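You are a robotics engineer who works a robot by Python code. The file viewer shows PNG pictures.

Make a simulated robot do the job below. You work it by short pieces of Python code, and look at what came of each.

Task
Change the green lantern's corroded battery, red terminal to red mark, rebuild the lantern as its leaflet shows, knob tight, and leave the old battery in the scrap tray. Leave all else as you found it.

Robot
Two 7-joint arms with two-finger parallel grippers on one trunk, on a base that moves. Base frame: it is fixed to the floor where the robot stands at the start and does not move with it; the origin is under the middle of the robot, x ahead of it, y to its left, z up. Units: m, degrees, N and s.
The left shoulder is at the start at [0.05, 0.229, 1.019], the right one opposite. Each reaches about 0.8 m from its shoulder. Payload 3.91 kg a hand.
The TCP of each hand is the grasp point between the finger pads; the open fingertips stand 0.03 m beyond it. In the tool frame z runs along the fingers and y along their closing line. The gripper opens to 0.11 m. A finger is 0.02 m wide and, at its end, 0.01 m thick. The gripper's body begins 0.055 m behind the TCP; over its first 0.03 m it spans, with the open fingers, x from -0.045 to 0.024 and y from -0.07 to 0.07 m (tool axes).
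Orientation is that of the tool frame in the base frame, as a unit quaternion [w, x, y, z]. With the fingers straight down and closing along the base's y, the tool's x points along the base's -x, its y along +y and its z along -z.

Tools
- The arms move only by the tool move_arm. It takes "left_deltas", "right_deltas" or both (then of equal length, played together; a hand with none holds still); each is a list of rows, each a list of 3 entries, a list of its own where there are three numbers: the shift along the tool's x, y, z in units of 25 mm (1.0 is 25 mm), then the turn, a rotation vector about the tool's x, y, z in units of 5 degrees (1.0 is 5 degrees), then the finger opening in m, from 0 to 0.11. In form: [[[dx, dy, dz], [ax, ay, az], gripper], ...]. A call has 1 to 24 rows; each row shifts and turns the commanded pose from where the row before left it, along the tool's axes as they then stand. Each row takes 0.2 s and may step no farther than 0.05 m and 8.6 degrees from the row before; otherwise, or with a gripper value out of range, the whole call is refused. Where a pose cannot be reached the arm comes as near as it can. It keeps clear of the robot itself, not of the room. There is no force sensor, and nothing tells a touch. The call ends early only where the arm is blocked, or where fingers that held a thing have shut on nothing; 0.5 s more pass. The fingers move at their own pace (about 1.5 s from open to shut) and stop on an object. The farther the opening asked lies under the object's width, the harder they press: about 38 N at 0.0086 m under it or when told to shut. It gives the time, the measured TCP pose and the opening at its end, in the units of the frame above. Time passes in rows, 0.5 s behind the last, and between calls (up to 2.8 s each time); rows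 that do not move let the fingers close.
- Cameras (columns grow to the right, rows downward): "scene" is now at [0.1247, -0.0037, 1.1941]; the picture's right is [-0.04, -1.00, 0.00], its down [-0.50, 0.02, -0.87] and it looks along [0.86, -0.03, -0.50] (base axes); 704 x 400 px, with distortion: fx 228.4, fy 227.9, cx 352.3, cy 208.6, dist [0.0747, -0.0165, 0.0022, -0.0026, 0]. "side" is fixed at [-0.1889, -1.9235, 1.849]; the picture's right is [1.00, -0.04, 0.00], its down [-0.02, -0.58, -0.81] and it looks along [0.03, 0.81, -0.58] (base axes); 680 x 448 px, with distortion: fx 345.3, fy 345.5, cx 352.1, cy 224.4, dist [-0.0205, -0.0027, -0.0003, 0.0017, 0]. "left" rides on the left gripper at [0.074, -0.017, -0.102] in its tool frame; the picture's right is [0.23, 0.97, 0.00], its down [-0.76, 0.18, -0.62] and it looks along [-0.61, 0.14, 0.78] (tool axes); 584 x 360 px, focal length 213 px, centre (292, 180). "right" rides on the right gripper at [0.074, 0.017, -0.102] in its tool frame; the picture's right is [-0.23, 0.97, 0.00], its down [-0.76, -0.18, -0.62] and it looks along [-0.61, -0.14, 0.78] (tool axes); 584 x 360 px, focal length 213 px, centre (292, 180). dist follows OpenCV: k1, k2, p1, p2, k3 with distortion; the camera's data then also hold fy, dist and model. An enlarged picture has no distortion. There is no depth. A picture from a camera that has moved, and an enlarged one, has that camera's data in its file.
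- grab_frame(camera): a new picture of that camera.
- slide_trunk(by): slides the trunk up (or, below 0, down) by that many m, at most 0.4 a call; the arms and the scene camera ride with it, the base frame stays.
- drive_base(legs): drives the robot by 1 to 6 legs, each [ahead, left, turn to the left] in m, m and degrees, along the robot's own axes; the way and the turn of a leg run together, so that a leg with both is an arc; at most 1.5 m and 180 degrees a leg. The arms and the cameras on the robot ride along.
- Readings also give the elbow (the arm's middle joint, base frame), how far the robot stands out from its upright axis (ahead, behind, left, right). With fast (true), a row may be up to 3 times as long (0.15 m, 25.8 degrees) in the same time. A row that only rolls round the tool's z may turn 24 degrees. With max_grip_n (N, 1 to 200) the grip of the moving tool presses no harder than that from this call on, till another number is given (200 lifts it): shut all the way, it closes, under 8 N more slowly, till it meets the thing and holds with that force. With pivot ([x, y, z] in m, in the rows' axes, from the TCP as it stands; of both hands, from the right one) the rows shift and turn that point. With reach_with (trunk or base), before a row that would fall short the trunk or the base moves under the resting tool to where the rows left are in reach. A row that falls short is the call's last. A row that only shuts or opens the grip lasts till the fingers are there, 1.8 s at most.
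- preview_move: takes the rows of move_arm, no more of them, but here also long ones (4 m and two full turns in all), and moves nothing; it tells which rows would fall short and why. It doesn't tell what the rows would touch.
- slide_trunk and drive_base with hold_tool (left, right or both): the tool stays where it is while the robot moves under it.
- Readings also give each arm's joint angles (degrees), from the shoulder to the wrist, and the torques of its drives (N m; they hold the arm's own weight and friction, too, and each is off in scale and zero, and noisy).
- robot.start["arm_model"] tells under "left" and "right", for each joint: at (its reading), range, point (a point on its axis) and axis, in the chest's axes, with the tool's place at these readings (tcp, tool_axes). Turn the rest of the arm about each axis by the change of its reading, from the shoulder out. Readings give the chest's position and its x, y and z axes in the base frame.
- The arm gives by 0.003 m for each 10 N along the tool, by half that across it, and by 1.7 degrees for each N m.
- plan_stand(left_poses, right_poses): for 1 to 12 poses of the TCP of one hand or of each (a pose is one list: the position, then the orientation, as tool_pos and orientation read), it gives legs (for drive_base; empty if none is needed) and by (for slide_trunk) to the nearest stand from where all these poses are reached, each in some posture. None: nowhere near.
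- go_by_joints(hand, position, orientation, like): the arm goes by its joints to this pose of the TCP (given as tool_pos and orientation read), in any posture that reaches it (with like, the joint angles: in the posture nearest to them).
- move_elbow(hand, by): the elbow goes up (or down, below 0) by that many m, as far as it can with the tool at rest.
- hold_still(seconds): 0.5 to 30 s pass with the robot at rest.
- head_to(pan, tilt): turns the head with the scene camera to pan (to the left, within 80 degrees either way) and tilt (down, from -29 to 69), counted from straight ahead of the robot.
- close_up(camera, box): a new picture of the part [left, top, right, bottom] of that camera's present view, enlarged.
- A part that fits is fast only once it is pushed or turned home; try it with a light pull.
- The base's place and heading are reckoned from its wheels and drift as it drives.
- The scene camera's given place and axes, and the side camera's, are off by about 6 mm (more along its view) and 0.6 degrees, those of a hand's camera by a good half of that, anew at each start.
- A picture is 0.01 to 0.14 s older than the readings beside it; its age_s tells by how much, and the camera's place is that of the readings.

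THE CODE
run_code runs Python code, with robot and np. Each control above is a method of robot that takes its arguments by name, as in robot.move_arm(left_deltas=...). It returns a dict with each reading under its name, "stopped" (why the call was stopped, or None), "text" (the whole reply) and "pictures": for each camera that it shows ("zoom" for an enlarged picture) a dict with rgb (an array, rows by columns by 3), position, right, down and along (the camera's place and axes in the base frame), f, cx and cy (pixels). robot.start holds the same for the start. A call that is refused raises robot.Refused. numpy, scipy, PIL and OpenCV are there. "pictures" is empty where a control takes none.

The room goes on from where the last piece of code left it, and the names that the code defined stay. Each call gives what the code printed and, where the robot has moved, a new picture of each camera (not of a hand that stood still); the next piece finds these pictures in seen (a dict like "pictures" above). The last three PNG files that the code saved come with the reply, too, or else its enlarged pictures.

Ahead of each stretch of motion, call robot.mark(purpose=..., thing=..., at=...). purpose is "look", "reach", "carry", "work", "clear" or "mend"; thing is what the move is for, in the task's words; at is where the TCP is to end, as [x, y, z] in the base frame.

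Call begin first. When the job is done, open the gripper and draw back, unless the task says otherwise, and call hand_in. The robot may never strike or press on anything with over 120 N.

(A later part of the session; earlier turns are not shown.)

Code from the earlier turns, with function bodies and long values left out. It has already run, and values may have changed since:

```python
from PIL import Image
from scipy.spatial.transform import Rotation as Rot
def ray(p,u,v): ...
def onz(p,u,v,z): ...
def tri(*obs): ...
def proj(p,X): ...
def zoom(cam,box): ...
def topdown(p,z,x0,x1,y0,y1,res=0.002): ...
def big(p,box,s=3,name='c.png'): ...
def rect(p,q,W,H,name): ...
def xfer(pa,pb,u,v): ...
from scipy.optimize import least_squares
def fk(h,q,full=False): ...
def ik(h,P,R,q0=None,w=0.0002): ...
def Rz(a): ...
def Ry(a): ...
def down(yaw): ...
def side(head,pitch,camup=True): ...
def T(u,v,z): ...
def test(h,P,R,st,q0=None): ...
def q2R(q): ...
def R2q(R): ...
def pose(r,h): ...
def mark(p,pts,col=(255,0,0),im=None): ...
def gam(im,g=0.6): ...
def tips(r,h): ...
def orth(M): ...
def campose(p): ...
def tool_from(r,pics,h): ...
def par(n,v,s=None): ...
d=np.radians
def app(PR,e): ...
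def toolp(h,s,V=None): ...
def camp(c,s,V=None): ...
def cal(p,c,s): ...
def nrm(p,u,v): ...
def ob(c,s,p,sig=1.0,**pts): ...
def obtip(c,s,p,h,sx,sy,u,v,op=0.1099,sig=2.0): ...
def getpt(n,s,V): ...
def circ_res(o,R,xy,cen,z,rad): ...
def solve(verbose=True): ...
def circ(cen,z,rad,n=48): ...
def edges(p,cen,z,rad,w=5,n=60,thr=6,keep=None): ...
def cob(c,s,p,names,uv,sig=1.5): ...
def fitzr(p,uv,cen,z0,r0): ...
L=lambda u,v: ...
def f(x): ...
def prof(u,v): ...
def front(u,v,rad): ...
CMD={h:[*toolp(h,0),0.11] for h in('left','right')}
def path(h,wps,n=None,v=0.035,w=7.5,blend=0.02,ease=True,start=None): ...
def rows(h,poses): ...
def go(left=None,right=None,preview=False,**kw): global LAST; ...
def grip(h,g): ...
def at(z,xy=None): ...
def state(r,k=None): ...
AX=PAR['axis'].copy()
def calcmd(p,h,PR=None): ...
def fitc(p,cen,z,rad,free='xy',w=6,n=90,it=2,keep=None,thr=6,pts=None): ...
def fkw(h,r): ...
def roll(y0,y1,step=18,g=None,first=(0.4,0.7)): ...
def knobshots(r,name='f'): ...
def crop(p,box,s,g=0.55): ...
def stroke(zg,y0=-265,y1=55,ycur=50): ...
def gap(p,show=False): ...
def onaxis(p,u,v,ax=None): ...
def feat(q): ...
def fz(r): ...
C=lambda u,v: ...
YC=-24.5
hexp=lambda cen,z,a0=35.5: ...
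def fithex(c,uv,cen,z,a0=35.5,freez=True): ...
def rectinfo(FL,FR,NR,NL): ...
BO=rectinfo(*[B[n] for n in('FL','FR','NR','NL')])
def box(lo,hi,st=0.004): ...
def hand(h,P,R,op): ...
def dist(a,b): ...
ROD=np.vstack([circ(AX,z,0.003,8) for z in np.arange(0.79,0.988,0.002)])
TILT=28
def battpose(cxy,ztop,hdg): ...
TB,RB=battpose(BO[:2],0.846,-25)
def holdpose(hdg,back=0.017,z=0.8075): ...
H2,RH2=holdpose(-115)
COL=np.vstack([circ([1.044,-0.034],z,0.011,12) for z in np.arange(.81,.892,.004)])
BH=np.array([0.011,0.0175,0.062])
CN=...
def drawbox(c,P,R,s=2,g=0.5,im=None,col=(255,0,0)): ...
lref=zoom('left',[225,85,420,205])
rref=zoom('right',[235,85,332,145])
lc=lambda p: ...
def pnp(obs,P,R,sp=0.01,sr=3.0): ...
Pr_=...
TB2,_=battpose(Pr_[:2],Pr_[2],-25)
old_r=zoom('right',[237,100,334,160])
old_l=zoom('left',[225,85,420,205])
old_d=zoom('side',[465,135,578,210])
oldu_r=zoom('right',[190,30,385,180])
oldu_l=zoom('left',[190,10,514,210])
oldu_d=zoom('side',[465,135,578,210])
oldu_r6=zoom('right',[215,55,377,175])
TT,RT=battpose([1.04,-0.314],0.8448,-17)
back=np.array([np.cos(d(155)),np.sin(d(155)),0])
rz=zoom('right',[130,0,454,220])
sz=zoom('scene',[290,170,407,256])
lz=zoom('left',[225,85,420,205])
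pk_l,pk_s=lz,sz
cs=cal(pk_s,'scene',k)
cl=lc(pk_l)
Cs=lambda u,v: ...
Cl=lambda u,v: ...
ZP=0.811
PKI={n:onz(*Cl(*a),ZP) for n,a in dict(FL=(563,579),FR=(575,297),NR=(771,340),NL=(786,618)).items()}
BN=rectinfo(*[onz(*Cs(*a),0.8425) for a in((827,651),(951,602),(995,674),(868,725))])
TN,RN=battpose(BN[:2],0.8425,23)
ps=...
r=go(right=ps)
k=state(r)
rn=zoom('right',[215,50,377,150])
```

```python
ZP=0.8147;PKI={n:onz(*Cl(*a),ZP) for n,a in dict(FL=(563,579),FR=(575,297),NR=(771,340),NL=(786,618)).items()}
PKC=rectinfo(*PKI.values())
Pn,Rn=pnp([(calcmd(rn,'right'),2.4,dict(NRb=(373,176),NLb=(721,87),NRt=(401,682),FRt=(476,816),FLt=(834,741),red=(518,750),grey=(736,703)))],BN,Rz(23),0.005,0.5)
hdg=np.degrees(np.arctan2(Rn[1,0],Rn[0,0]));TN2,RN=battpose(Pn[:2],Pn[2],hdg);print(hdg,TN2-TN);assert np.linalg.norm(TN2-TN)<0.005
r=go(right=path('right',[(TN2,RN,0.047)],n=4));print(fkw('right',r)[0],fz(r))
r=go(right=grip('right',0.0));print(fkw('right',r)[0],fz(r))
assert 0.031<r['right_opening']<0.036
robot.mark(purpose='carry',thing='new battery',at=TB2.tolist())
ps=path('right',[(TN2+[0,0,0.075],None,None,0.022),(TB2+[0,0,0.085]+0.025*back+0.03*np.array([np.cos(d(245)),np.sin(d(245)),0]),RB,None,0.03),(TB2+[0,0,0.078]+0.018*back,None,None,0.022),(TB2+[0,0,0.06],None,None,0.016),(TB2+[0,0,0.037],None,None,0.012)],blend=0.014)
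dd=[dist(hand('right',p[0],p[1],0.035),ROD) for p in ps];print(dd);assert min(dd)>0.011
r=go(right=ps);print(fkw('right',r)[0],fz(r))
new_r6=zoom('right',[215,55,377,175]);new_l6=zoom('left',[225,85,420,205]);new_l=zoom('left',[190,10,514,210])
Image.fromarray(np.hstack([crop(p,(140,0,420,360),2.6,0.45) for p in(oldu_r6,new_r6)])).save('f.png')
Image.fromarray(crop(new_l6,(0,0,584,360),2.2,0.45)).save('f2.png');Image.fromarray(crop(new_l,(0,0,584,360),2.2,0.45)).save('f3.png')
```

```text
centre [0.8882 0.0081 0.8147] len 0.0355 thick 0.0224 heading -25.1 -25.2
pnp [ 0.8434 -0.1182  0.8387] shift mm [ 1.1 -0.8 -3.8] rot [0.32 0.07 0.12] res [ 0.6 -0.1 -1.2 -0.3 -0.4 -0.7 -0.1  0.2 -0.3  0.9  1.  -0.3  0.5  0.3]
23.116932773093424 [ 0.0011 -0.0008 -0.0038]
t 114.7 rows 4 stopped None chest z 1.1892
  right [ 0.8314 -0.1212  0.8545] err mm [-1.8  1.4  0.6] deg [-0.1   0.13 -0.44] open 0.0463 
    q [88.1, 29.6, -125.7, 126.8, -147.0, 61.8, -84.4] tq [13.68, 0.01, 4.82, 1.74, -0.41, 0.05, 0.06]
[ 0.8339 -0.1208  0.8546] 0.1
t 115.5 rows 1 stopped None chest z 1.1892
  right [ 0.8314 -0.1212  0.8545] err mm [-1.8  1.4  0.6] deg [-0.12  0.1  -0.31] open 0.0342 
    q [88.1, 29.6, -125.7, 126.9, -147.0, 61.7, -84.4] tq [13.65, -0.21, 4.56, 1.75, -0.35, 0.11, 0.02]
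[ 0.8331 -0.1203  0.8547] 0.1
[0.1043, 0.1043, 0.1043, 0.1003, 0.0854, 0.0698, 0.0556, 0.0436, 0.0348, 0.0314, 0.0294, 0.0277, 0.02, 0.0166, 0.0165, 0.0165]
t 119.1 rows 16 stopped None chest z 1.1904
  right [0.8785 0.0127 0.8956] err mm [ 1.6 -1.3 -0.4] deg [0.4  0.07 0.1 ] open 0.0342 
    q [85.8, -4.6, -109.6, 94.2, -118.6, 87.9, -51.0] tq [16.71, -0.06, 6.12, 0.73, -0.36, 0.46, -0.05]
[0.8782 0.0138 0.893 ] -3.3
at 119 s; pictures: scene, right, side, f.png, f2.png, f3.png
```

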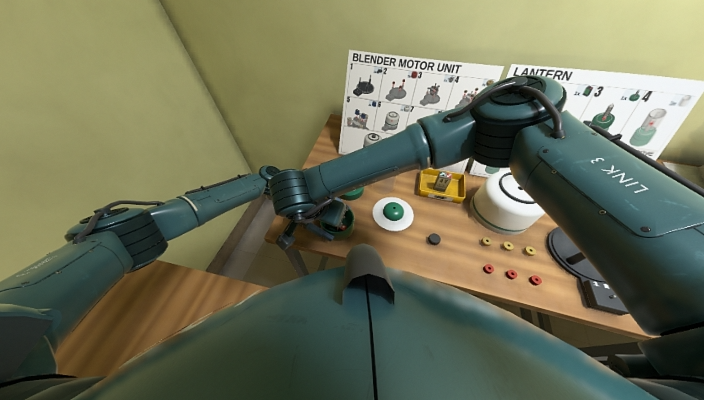

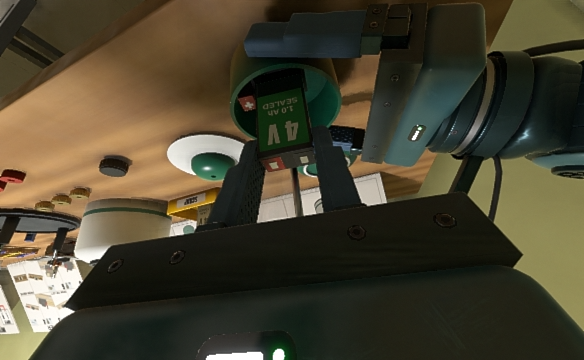

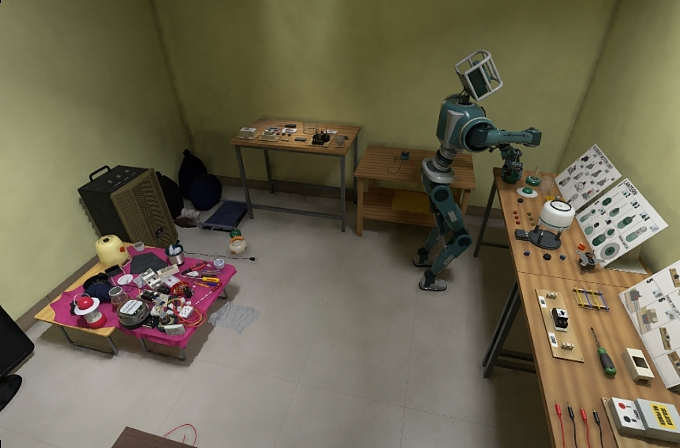

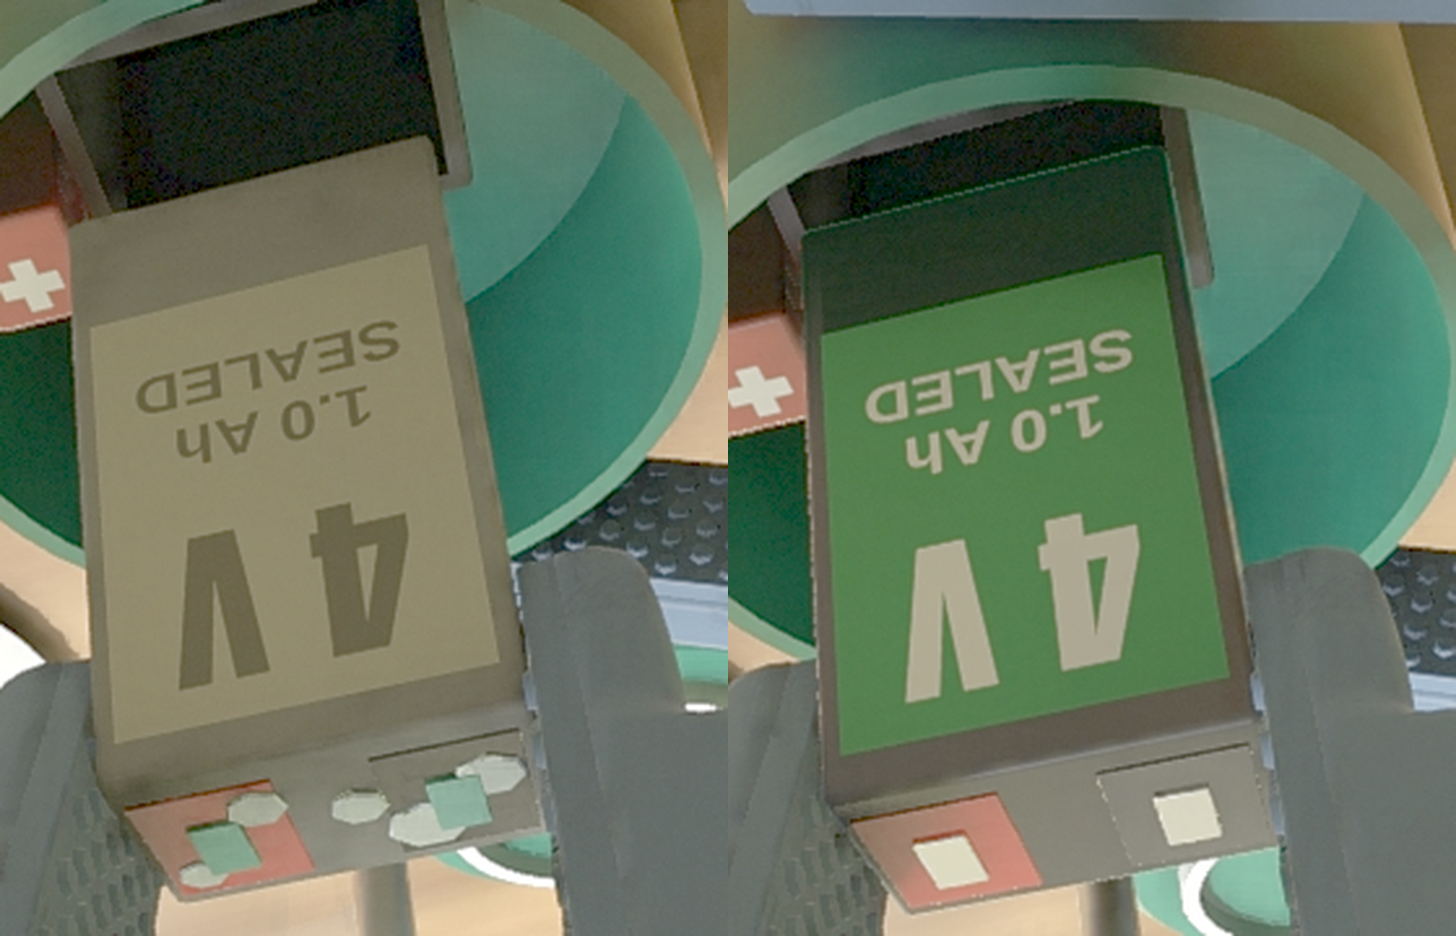

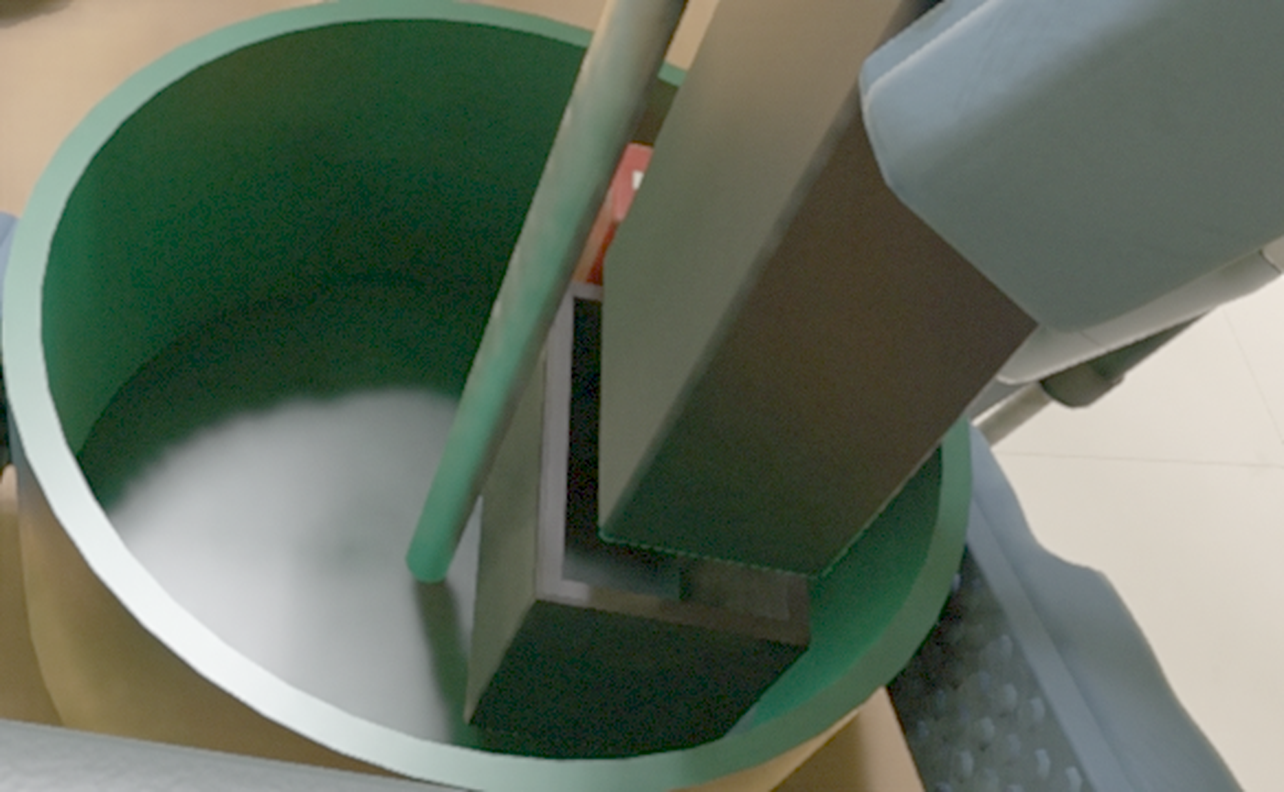

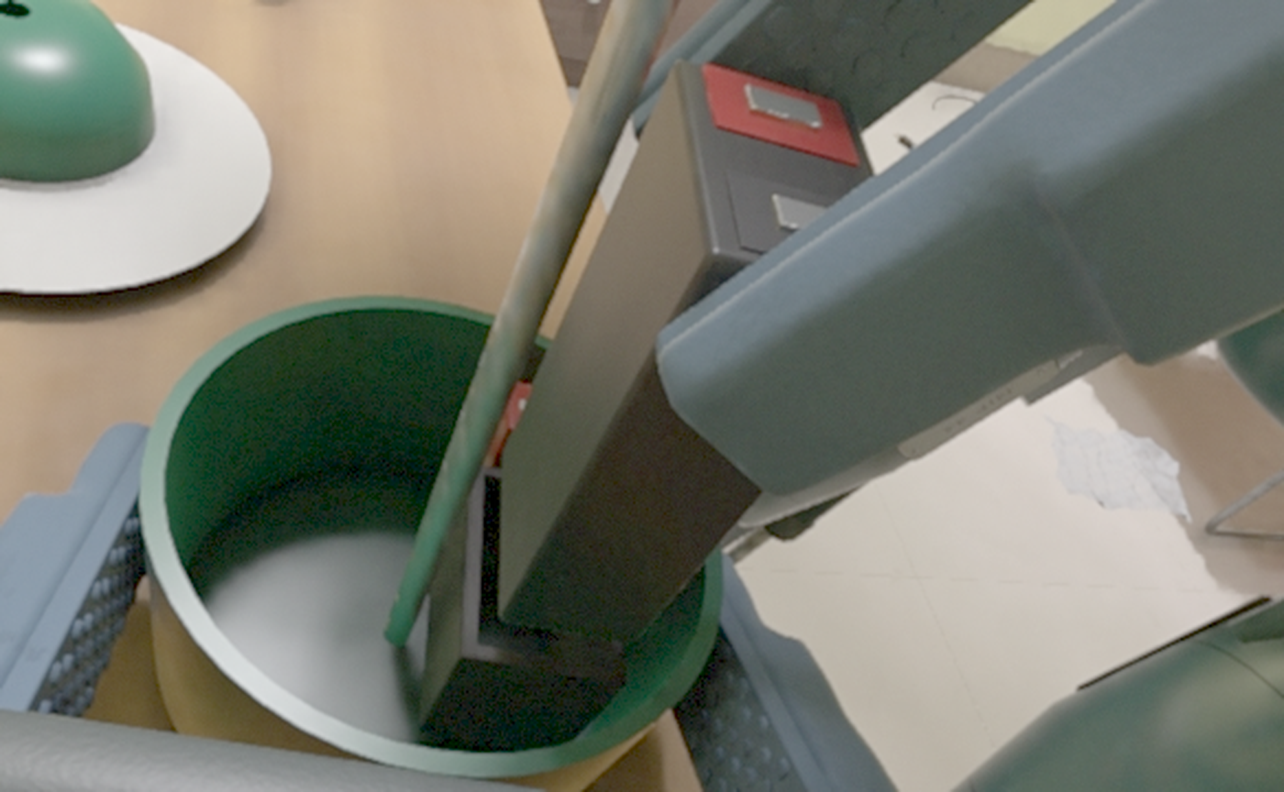

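```python
zz=zoom('right',[237,55,334,115]);Image.fromarray(crop(zz,(0,0,584,360),2.4,0.4)).save('f.png')
print(fitc(lc(new_l),AX,0.827,0.046,'xyz',w=4),fitc(lc(pk_l),AX,0.827,0.046,'xyz',w=4))
```

```text
(array([ 0.9058, -0.0007,  0.826 ,  0.046 ]), 67, 0.21) (array([ 0.9058, -0.0007,  0.8261,  0.046 ]), 69, 0.25)
at 119 s; pictures: f.png
```

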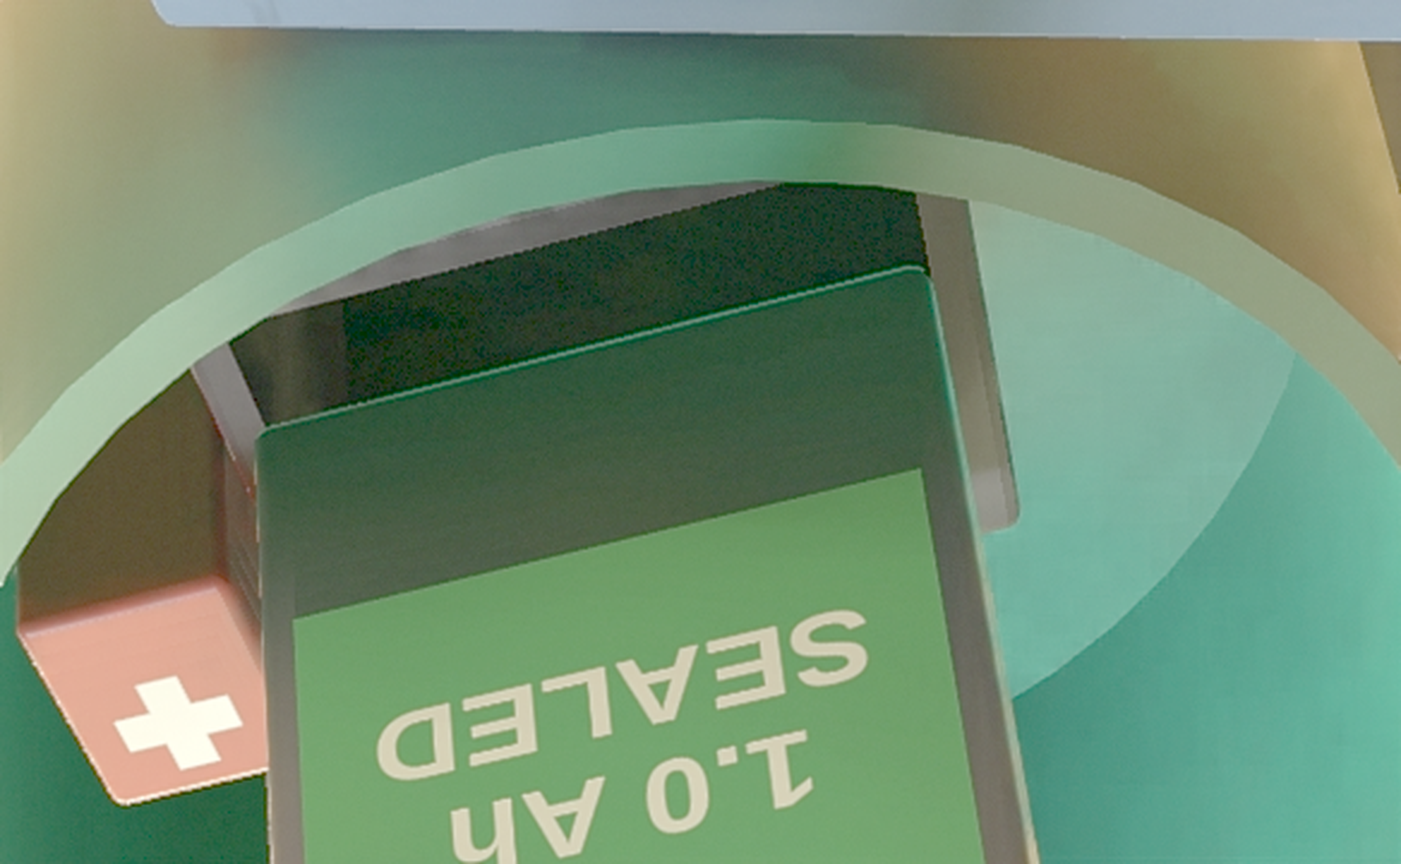

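```python
def isect(a,b,c,e):
    l=np.cross([*a,1],[*b,1]);m=np.cross([*c,1],[*e,1]);x=np.cross(l,m);return x[:2]/x[2]
pNR=isect((275,316),(782,185),(228,345),(269,425));pNL=isect((275,316),(782,185),(916,196),(928,270));print(pNR,pNL)
PLUS=onz(*Cl(664,186),0.8237)
def moved(c,t,w):
    q=dict(c);Rw=Rot.from_rotvec(w).as_matrix();q['position']=c['position']+t
    for n in('right','down','along'): q[n]=Rw@c[n]
    return q
cz,c6=calcmd(zz,'right'),calcmd(new_r6,'right');l6,l3=lc(new_l6),lc(new_l)
U=lambda u,v:np.array([140+(u-728)/2.6,v/2.6])
def f(x):
    a,b=moved(cz,x[:3],x[3:6]),moved(c6,x[:3],x[3:6]);R=Rot.from_rotvec(x[9:12]).as_matrix()@Rz(-25.15)
    pt=lambda n:PKC+x[6:9]+R@((CN[n]+[0,0,BH[2]])*(1+x[12:15]/BH))
    o=[proj(a,PKI['NR'])[0]-pNR/2.4,proj(a,PKI['NL'])[0]-pNL/2.4,(proj(a,PLUS)[0]-np.array((178,723))/2.4)*0.5]
    o+=[proj(a,pt(n))[0]-np.array(uv)/2.4 for n,uv in dict(NRb=(256,428),NLb=(931,261)).items()]
    o+=[(proj(b,pt(n))[0]-U(*uv))*0.7 for n,uv in dict(NRt=(825,800),FRt=(908,916),red=(950,862),grey=(1189,817)).items()]
    o+=[proj(l6,pt(n))[0]-np.array(uv)/2.2 for n,uv in dict(FLb=(597,541),NLb=(819,580),FRb=(604,256)).items()]
    o+=[(proj(l3,pt(n))[0]-np.array(uv)/2.2)*0.7 for n,uv in dict(FRt=(675,59),NRt=(838,98),FLt=(713,254),red=(783,106)).items()]
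    return np.concatenate(o+[x[:3]/0.002,x[3:6]/d(.4),x[9:12]/d(2),x[12:15]/0.0004])
s=least_squares(f,np.r_[np.zeros(8),0.007,np.zeros(6)],x_scale=1e-3);x=s.x;sd=np.sqrt(np.diag(np.linalg.inv(s.jac.T@s.jac)))
print(np.round(s.fun,1));print('cam',x[:3]*1000,np.degrees(x[3:6]));print('bottom off (fwd,left,up) mm',Rz(25.15)@x[6:9]*1000,sd[6:9]*1000,'rot',np.degrees(Rz(25.15)@x[9:12]),np.degrees(sd[9:12]),'dims',(BH+x[12:15])*[2,2,1])
boff=x[6:9].copy();brot=x[9:12].copy()
```

```text
[220.3715 330.1151] [908.8992 152.2115]
[ 3.7 -0.9 -1.8 -0.5 -1.4 -0.9 -0.9  1.  -0.1 -0.1 -0.7  1.2 -0.9  0.1
  0.9  0.4  0.1  0.4  0.8  0.3 -0.7  0.5 -0.4  2.3 -0.2 -0.4  3.2  3.3
 -0.8 -0.8 -0.7 -0.5  0.8 -1.3  0.3  1.2 -0.1  0.3  0.3 -0.1  0.2 -1.2
 -0.4 -2. ]
cam [ 1.6275 -2.5745  0.613 ] [ 0.4641 -0.0209  0.1243]
bottom off (fwd,left,up) mm [-0.3436  0.6404  7.3126] [0.1063 0.1066 0.148 ] rot [0.6613 0.0699 0.3215] [0.1821 0.2174 0.2466] dims [0.021  0.0347 0.0612]
at 119 s; pictures: none, as the robot has not moved
```

```python
P,R,g=CMD['right'];Rc=Rot.from_rotvec(-0.8*brot).as_matrix();bot=PKC+boff
P2=bot+Rc@(P-bot)-boff*[1,1,0];R2=Rc@R;print((P2-P)*1000)
r=go(right=[[P2-[0,0,dz_],R2,0.0] for dz_ in(0.002,0.005,0.008,0.011)]);print(fkw('right',r)[0],fz(r))
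zz2=zoom('right',[237,55,334,115]);l2=zoom('left',[225,85,420,205])
Image.fromarray(crop(zz2,(0,0,584,360),1.6,0.4)).save('f.png');Image.fromarray(crop(l2,(0,0,584,360),2.2,0.45)).save('f2.png')
```

```text
[ 0.2886 -0.0269 -0.0148]
t 120.2 rows 4 stopped None chest z 1.1904
  right [0.8768 0.0141 0.8852] err mm [-0.3  0.1  0.2] deg [ 0.06 -0.06 -0.09] open 0.0342 
    q [84.8, -5.4, -110.8, 92.7, -119.1, 87.6, -50.8] tq [15.6, -0.52, 6.09, 0.27, -0.46, 0.44, 0.01]
[0.8786 0.0133 0.8822] -0.3
at 120 s; pictures: scene, right, side, f.png, f2.png
```

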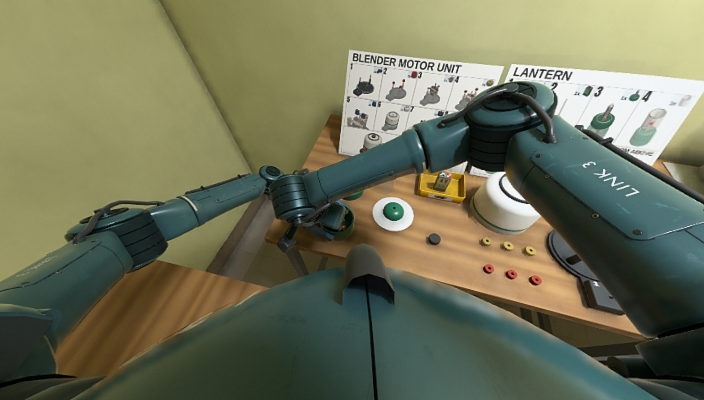

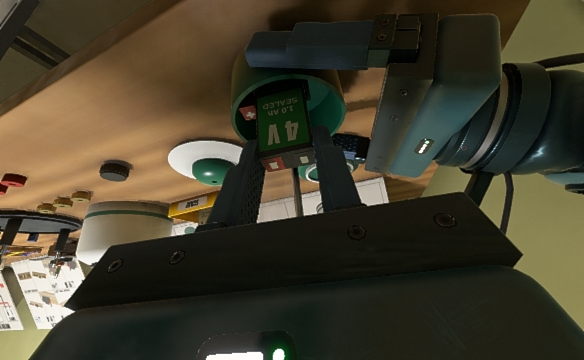

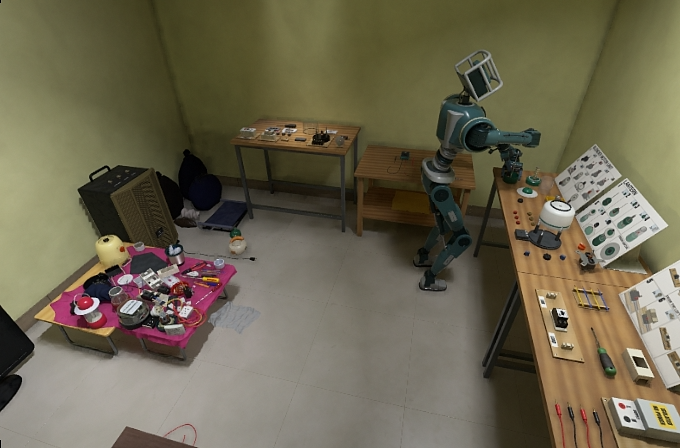

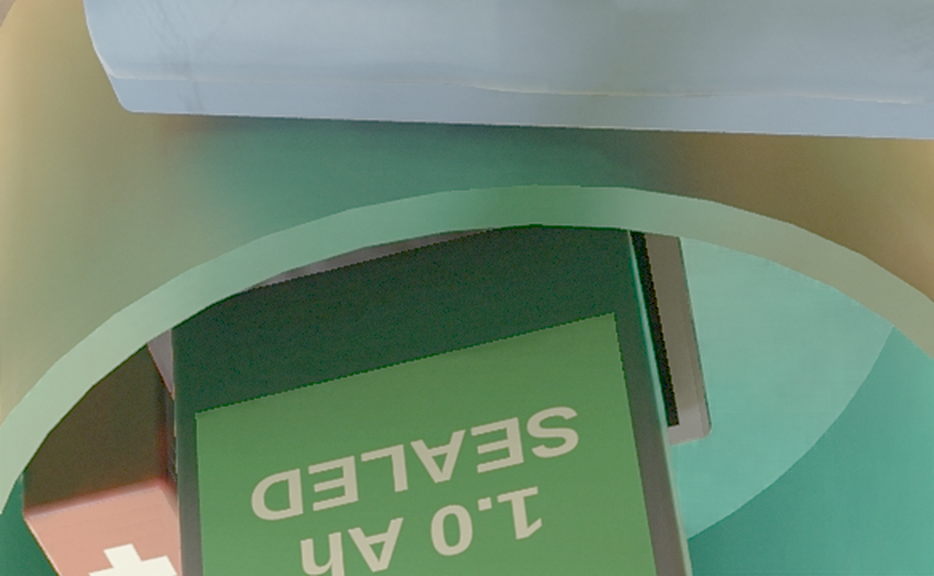

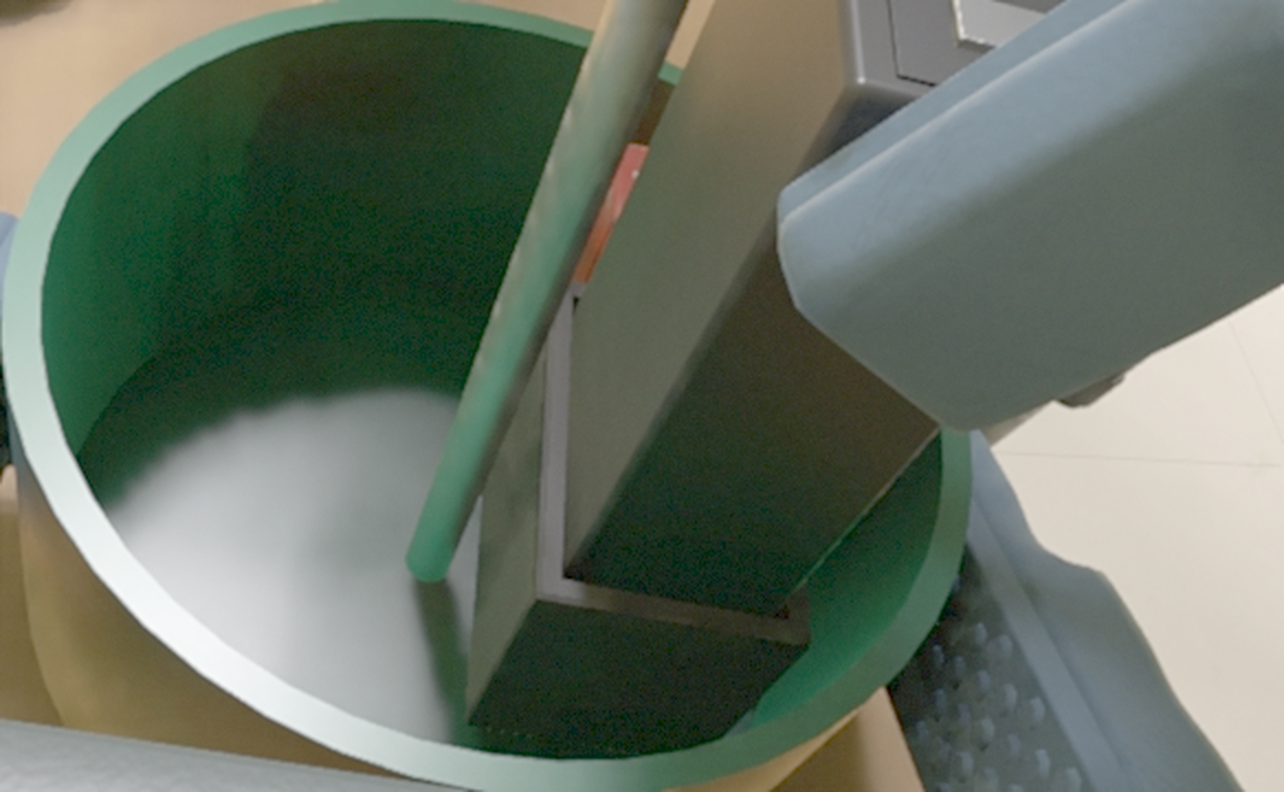

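```python
robot.mark(purpose='work',thing='new battery',at=TB2.tolist())
P,R,g=CMD['right'];lf=Rz(-25)@[0,1,0];P3=P+0.0004*lf
r=go(right=[[P3-[0,0,dz_],R,0.0] for dz_ in(0.003,0.007)]);print(fkw('right',r)[0],fz(r))
assert fz(r)<5
r=go(right=[[P3-[0,0,dz_],R,0.0] for dz_ in(0.012,0.018,0.024,0.028,0.031)]);print(fkw('right',r)[0],fz(r))
l2=zoom('left',[225,85,420,205])
Image.fromarray(np.hstack([crop(p,(180,0,480,360),2.2,0.45) for p in(old_l,l2)])).save('f2.png')
```

```text
t 120.9 rows 2 stopped None chest z 1.1904
  right [0.8776 0.0135 0.878 ] err mm [ 0.3 -0.9  0. ] deg [ 0.06 -0.06 -0.09] open 0.0342 
    q [84.0, -5.7, -111.4, 92.1, -119.7, 87.1, -50.7] tq [15.63, -0.51, 6.16, 0.73, -0.43, 0.36, -0.01]
[0.8777 0.014  0.875 ] -0.5
t 122.1 rows 5 stopped None chest z 1.192
  right [0.8774 0.0138 0.8586] err mm [ 0.1 -0.6  4.6] deg [-0.11 -0.28 -0.13] open 0.0342 
    q [82.0, -6.7, -113.3, 89.7, -121.3, 85.5, -50.4] tq [10.76, -1.58, 3.98, 0.24, -0.26, -1.31, 0.12]
[0.8787 0.0153 0.8554] 13.0
at 122 s; pictures: scene, right, side, f2.png
```

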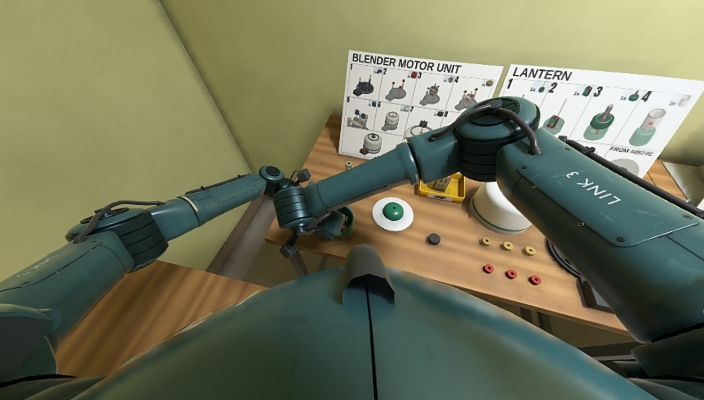

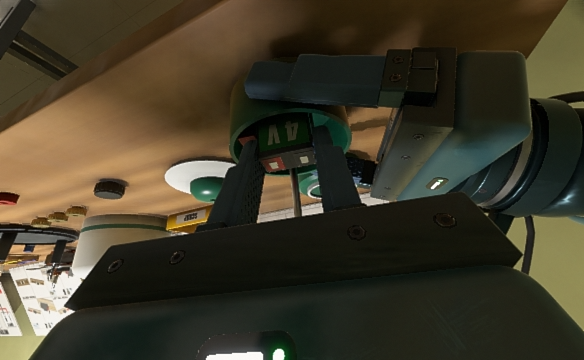

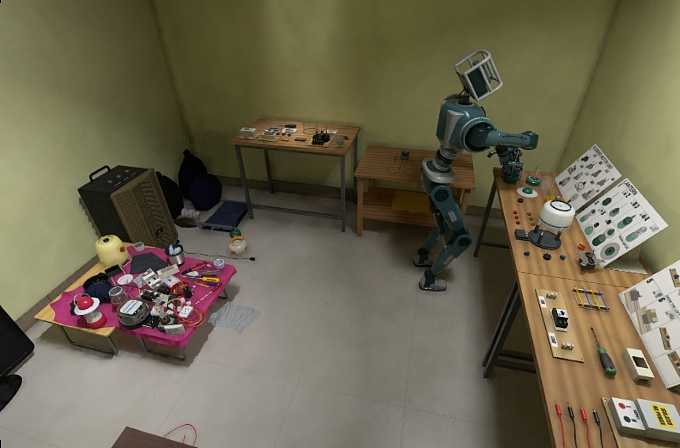

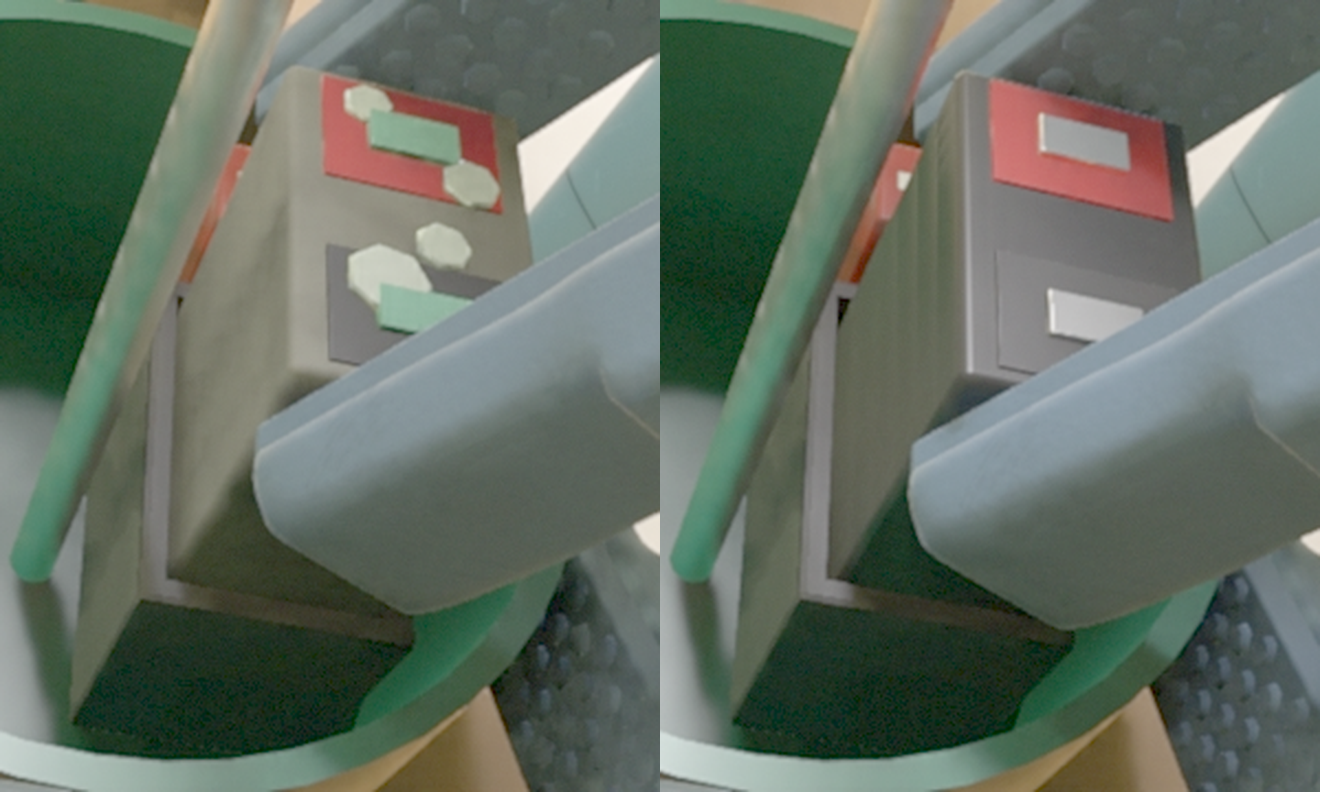

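```python
P,R,g=CMD['right']
robot.mark(purpose='clear',thing='new battery',at=(P-0.09*R[:,2]).tolist())
r=go(right=[[P+[0,0,0.004],R,0.0],[P+[0,0,0.004],R,0.05]]);print(fkw('right',r)[0],fz(r))
l2=zoom('left',[225,85,420,205]);r2=zoom('right',[237,100,334,160])
Image.fromarray(np.hstack([crop(p,(180,0,480,360),2.2,0.45) for p in(old_l,l2)])).save('f2.png')
Image.fromarray(np.vstack([crop(p,(0,0,584,360),1.5,0.45) for p in(old_r,r2)])).save('f.png')
```

```text
t 122.9 rows 2 stopped None chest z 1.1921
  right [0.8797 0.0143 0.8568] err mm [ 2.4 -0.1 -1.2] deg [-0.12  0.32 -0.06] open 0.05 
    q [81.9, -6.7, -113.2, 89.2, -121.0, 85.3, -51.0] tq [16.08, -0.59, 5.65, 0.94, -0.36, 0.3, 0.01]
[0.8799 0.0154 0.8547] -1.8
at 123 s; pictures: scene, right, side, f2.png, f.png
```

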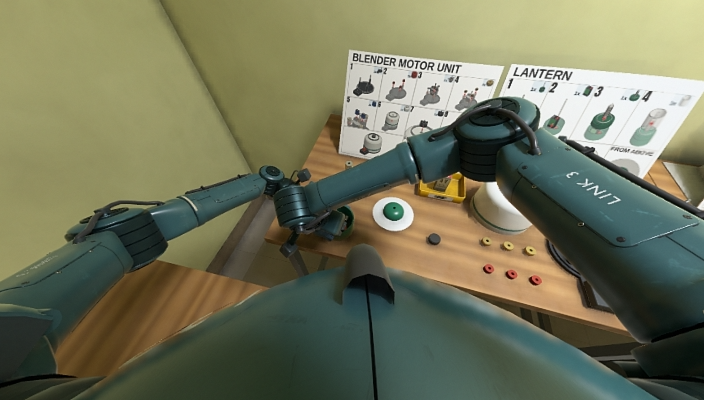

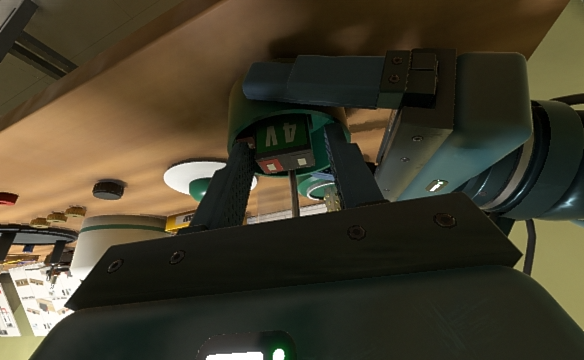

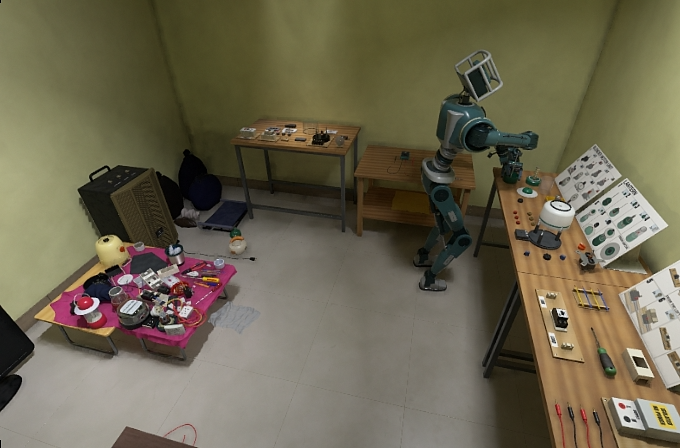

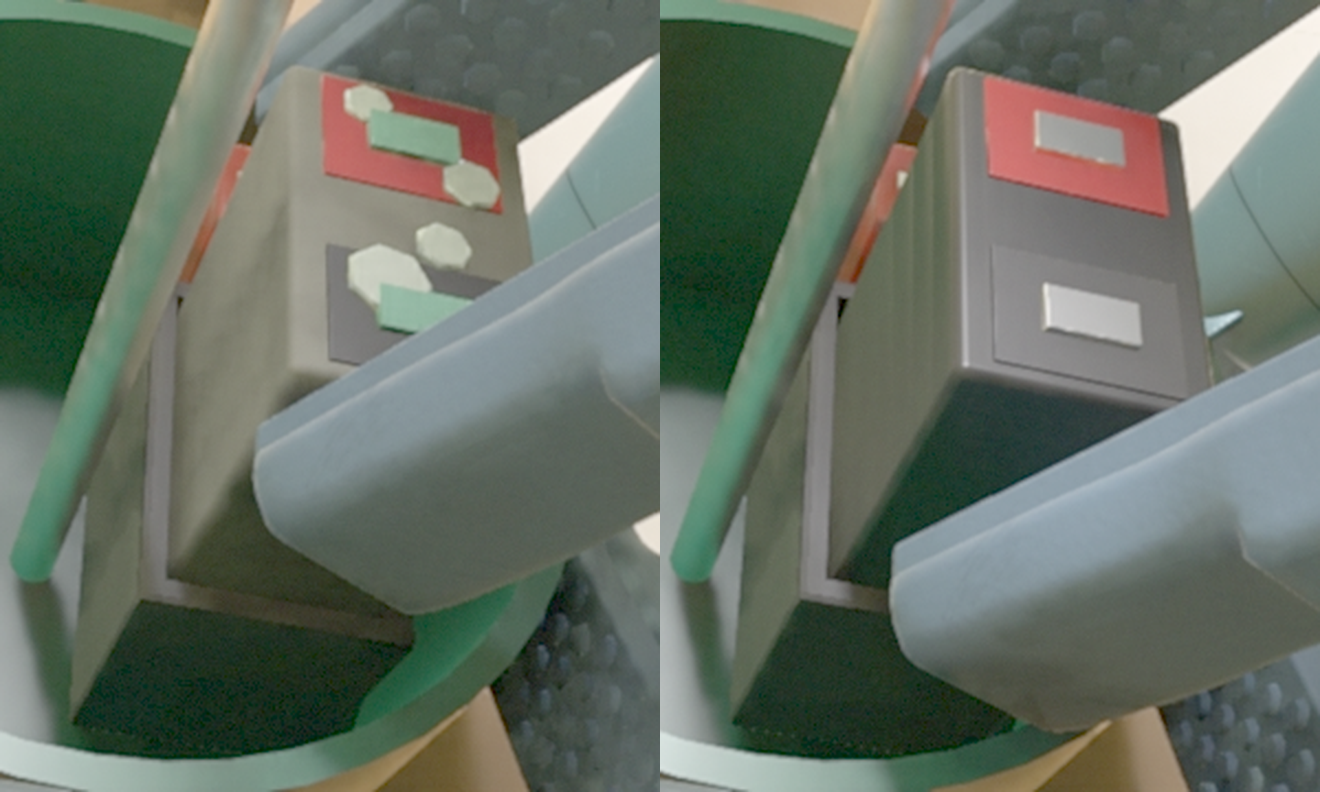

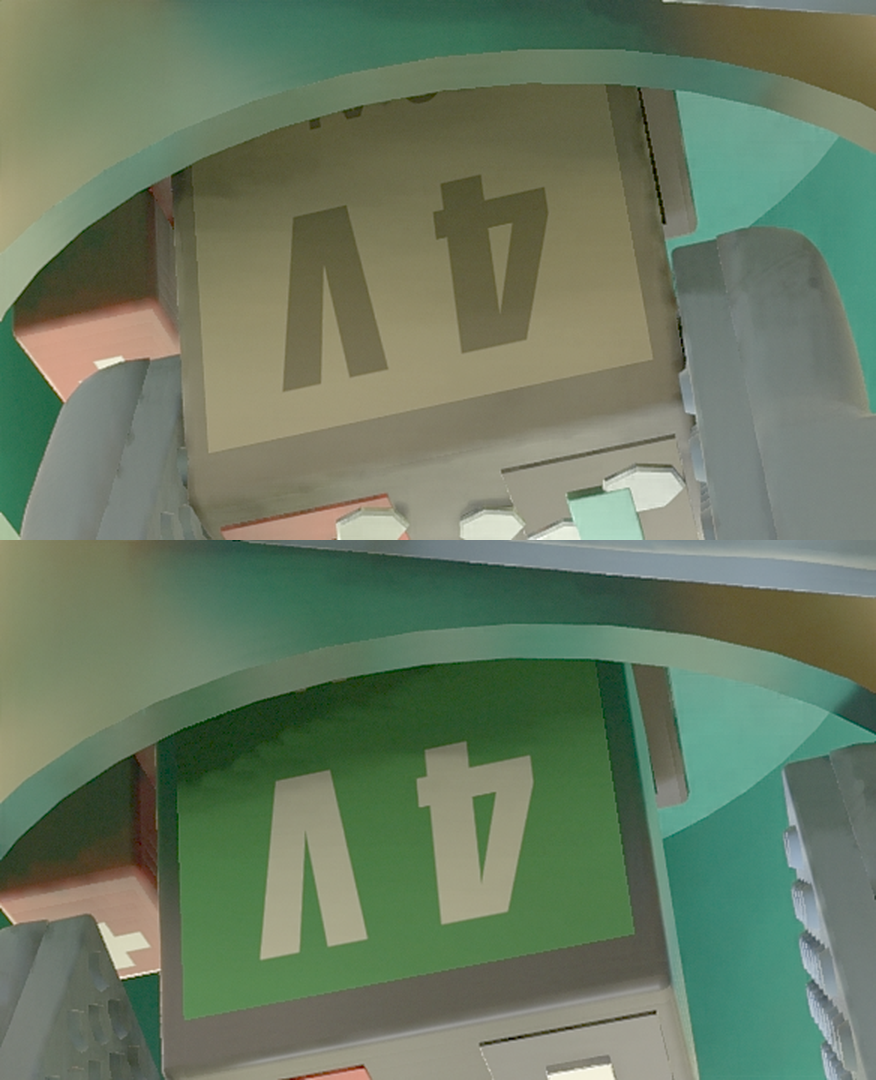

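```python
PC1=fitc(cal(pk_s,'scene',0),[1.044,-0.034],0.8148,0.0333,'xy',w=3);print(PC1);PC1=PC1[0][:2]
P,R,g=CMD['right']
ps=path('right',[(P-0.09*R[:,2],None,0.052,0.025),(np.array([0.86,0.0,1.06]),side(-25,72,False),None,0.038),(at(1.07,PC1+[-0.05,0.0]),down(YC),0.05,0.038),(at(0.97,PC1),None,0.045,0.038),(at(0.8963,PC1),None,0.042,0.02)],blend=0.022)
HL=hand('left',H2,RH2,0.09);dd=[(dist(hand('right',*p),ROD),dist(hand('right',*p),HL),dist(hand('right',*p),COL)) for p in ps];print(dd);assert np.min(dd)>0.008
robot.mark(purpose='reach',thing='lantern cover with LED column',at=at(0.8963,PC1).tolist())
r=go(right=ps);print(fkw('right',r)[0],fz(r));k=state(r)
b=zoom('right',[237,135,334,195]);cb=calcmd(b,'right');sz=zoom('scene',[290,170,407,256]);dz=zoom('side',[465,125,578,200]);rod_s,rod_d,rod_r=sz,dz,r
Image.fromarray(crop({'rgb':mark(cb,hexp(PC1,0.8917))},(0,0,584,360),2)).save('f.png');Image.fromarray(crop(sz,(100,0,620,397),2.2,0.6)).save('f2.png')
```

```text
(array([ 1.0443, -0.0342,  0.8148,  0.0333]), 79, 0.23)
[(0.0253, 0.0121, 0.1443), (0.034, 0.0202, 0.1556), (0.043, 0.0317, 0.1667), (0.0502, 0.0527, 0.1761), (0.0471, 0.0575, 0.1807), (0.0378, 0.0693, 0.1867), (0.0362, 0.0841, 0.1965), (0.0458, 0.0924, 0.1965), (0.0477, 0.0888, 0.181), (0.0618, 0.0908, 0.1649), (0.0827, 0.0946, 0.1521), (0.0946, 0.0891, 0.132), (0.1036, 0.0796, 0.101), (0.1016, 0.0819, 0.0695), (0.0838, 0.087, 0.0441), (0.0703, 0.0774, 0.0249), (0.0598, 0.0612, 0.011), (0.0511, 0.0446, 0.0102), (0.048, 0.0386, 0.01)]
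t 127.0 rows 19 stopped None chest z 1.1892
  right [ 1.0462 -0.0361  0.897 ] err mm [ 1.9 -1.9  0.7] deg [ 0.14  0.09 -0.21] open 0.044 
    q [79.7, -4.7, -91.7, 40.1, -95.9, 81.7, -110.7] tq [20.45, -1.26, 4.18, 0.79, -0.08, -0.05, 0.0]
[ 1.0464 -0.036   0.8977] 0.5
at 127 s; pictures: scene, right, side, f.png, f2.png
```

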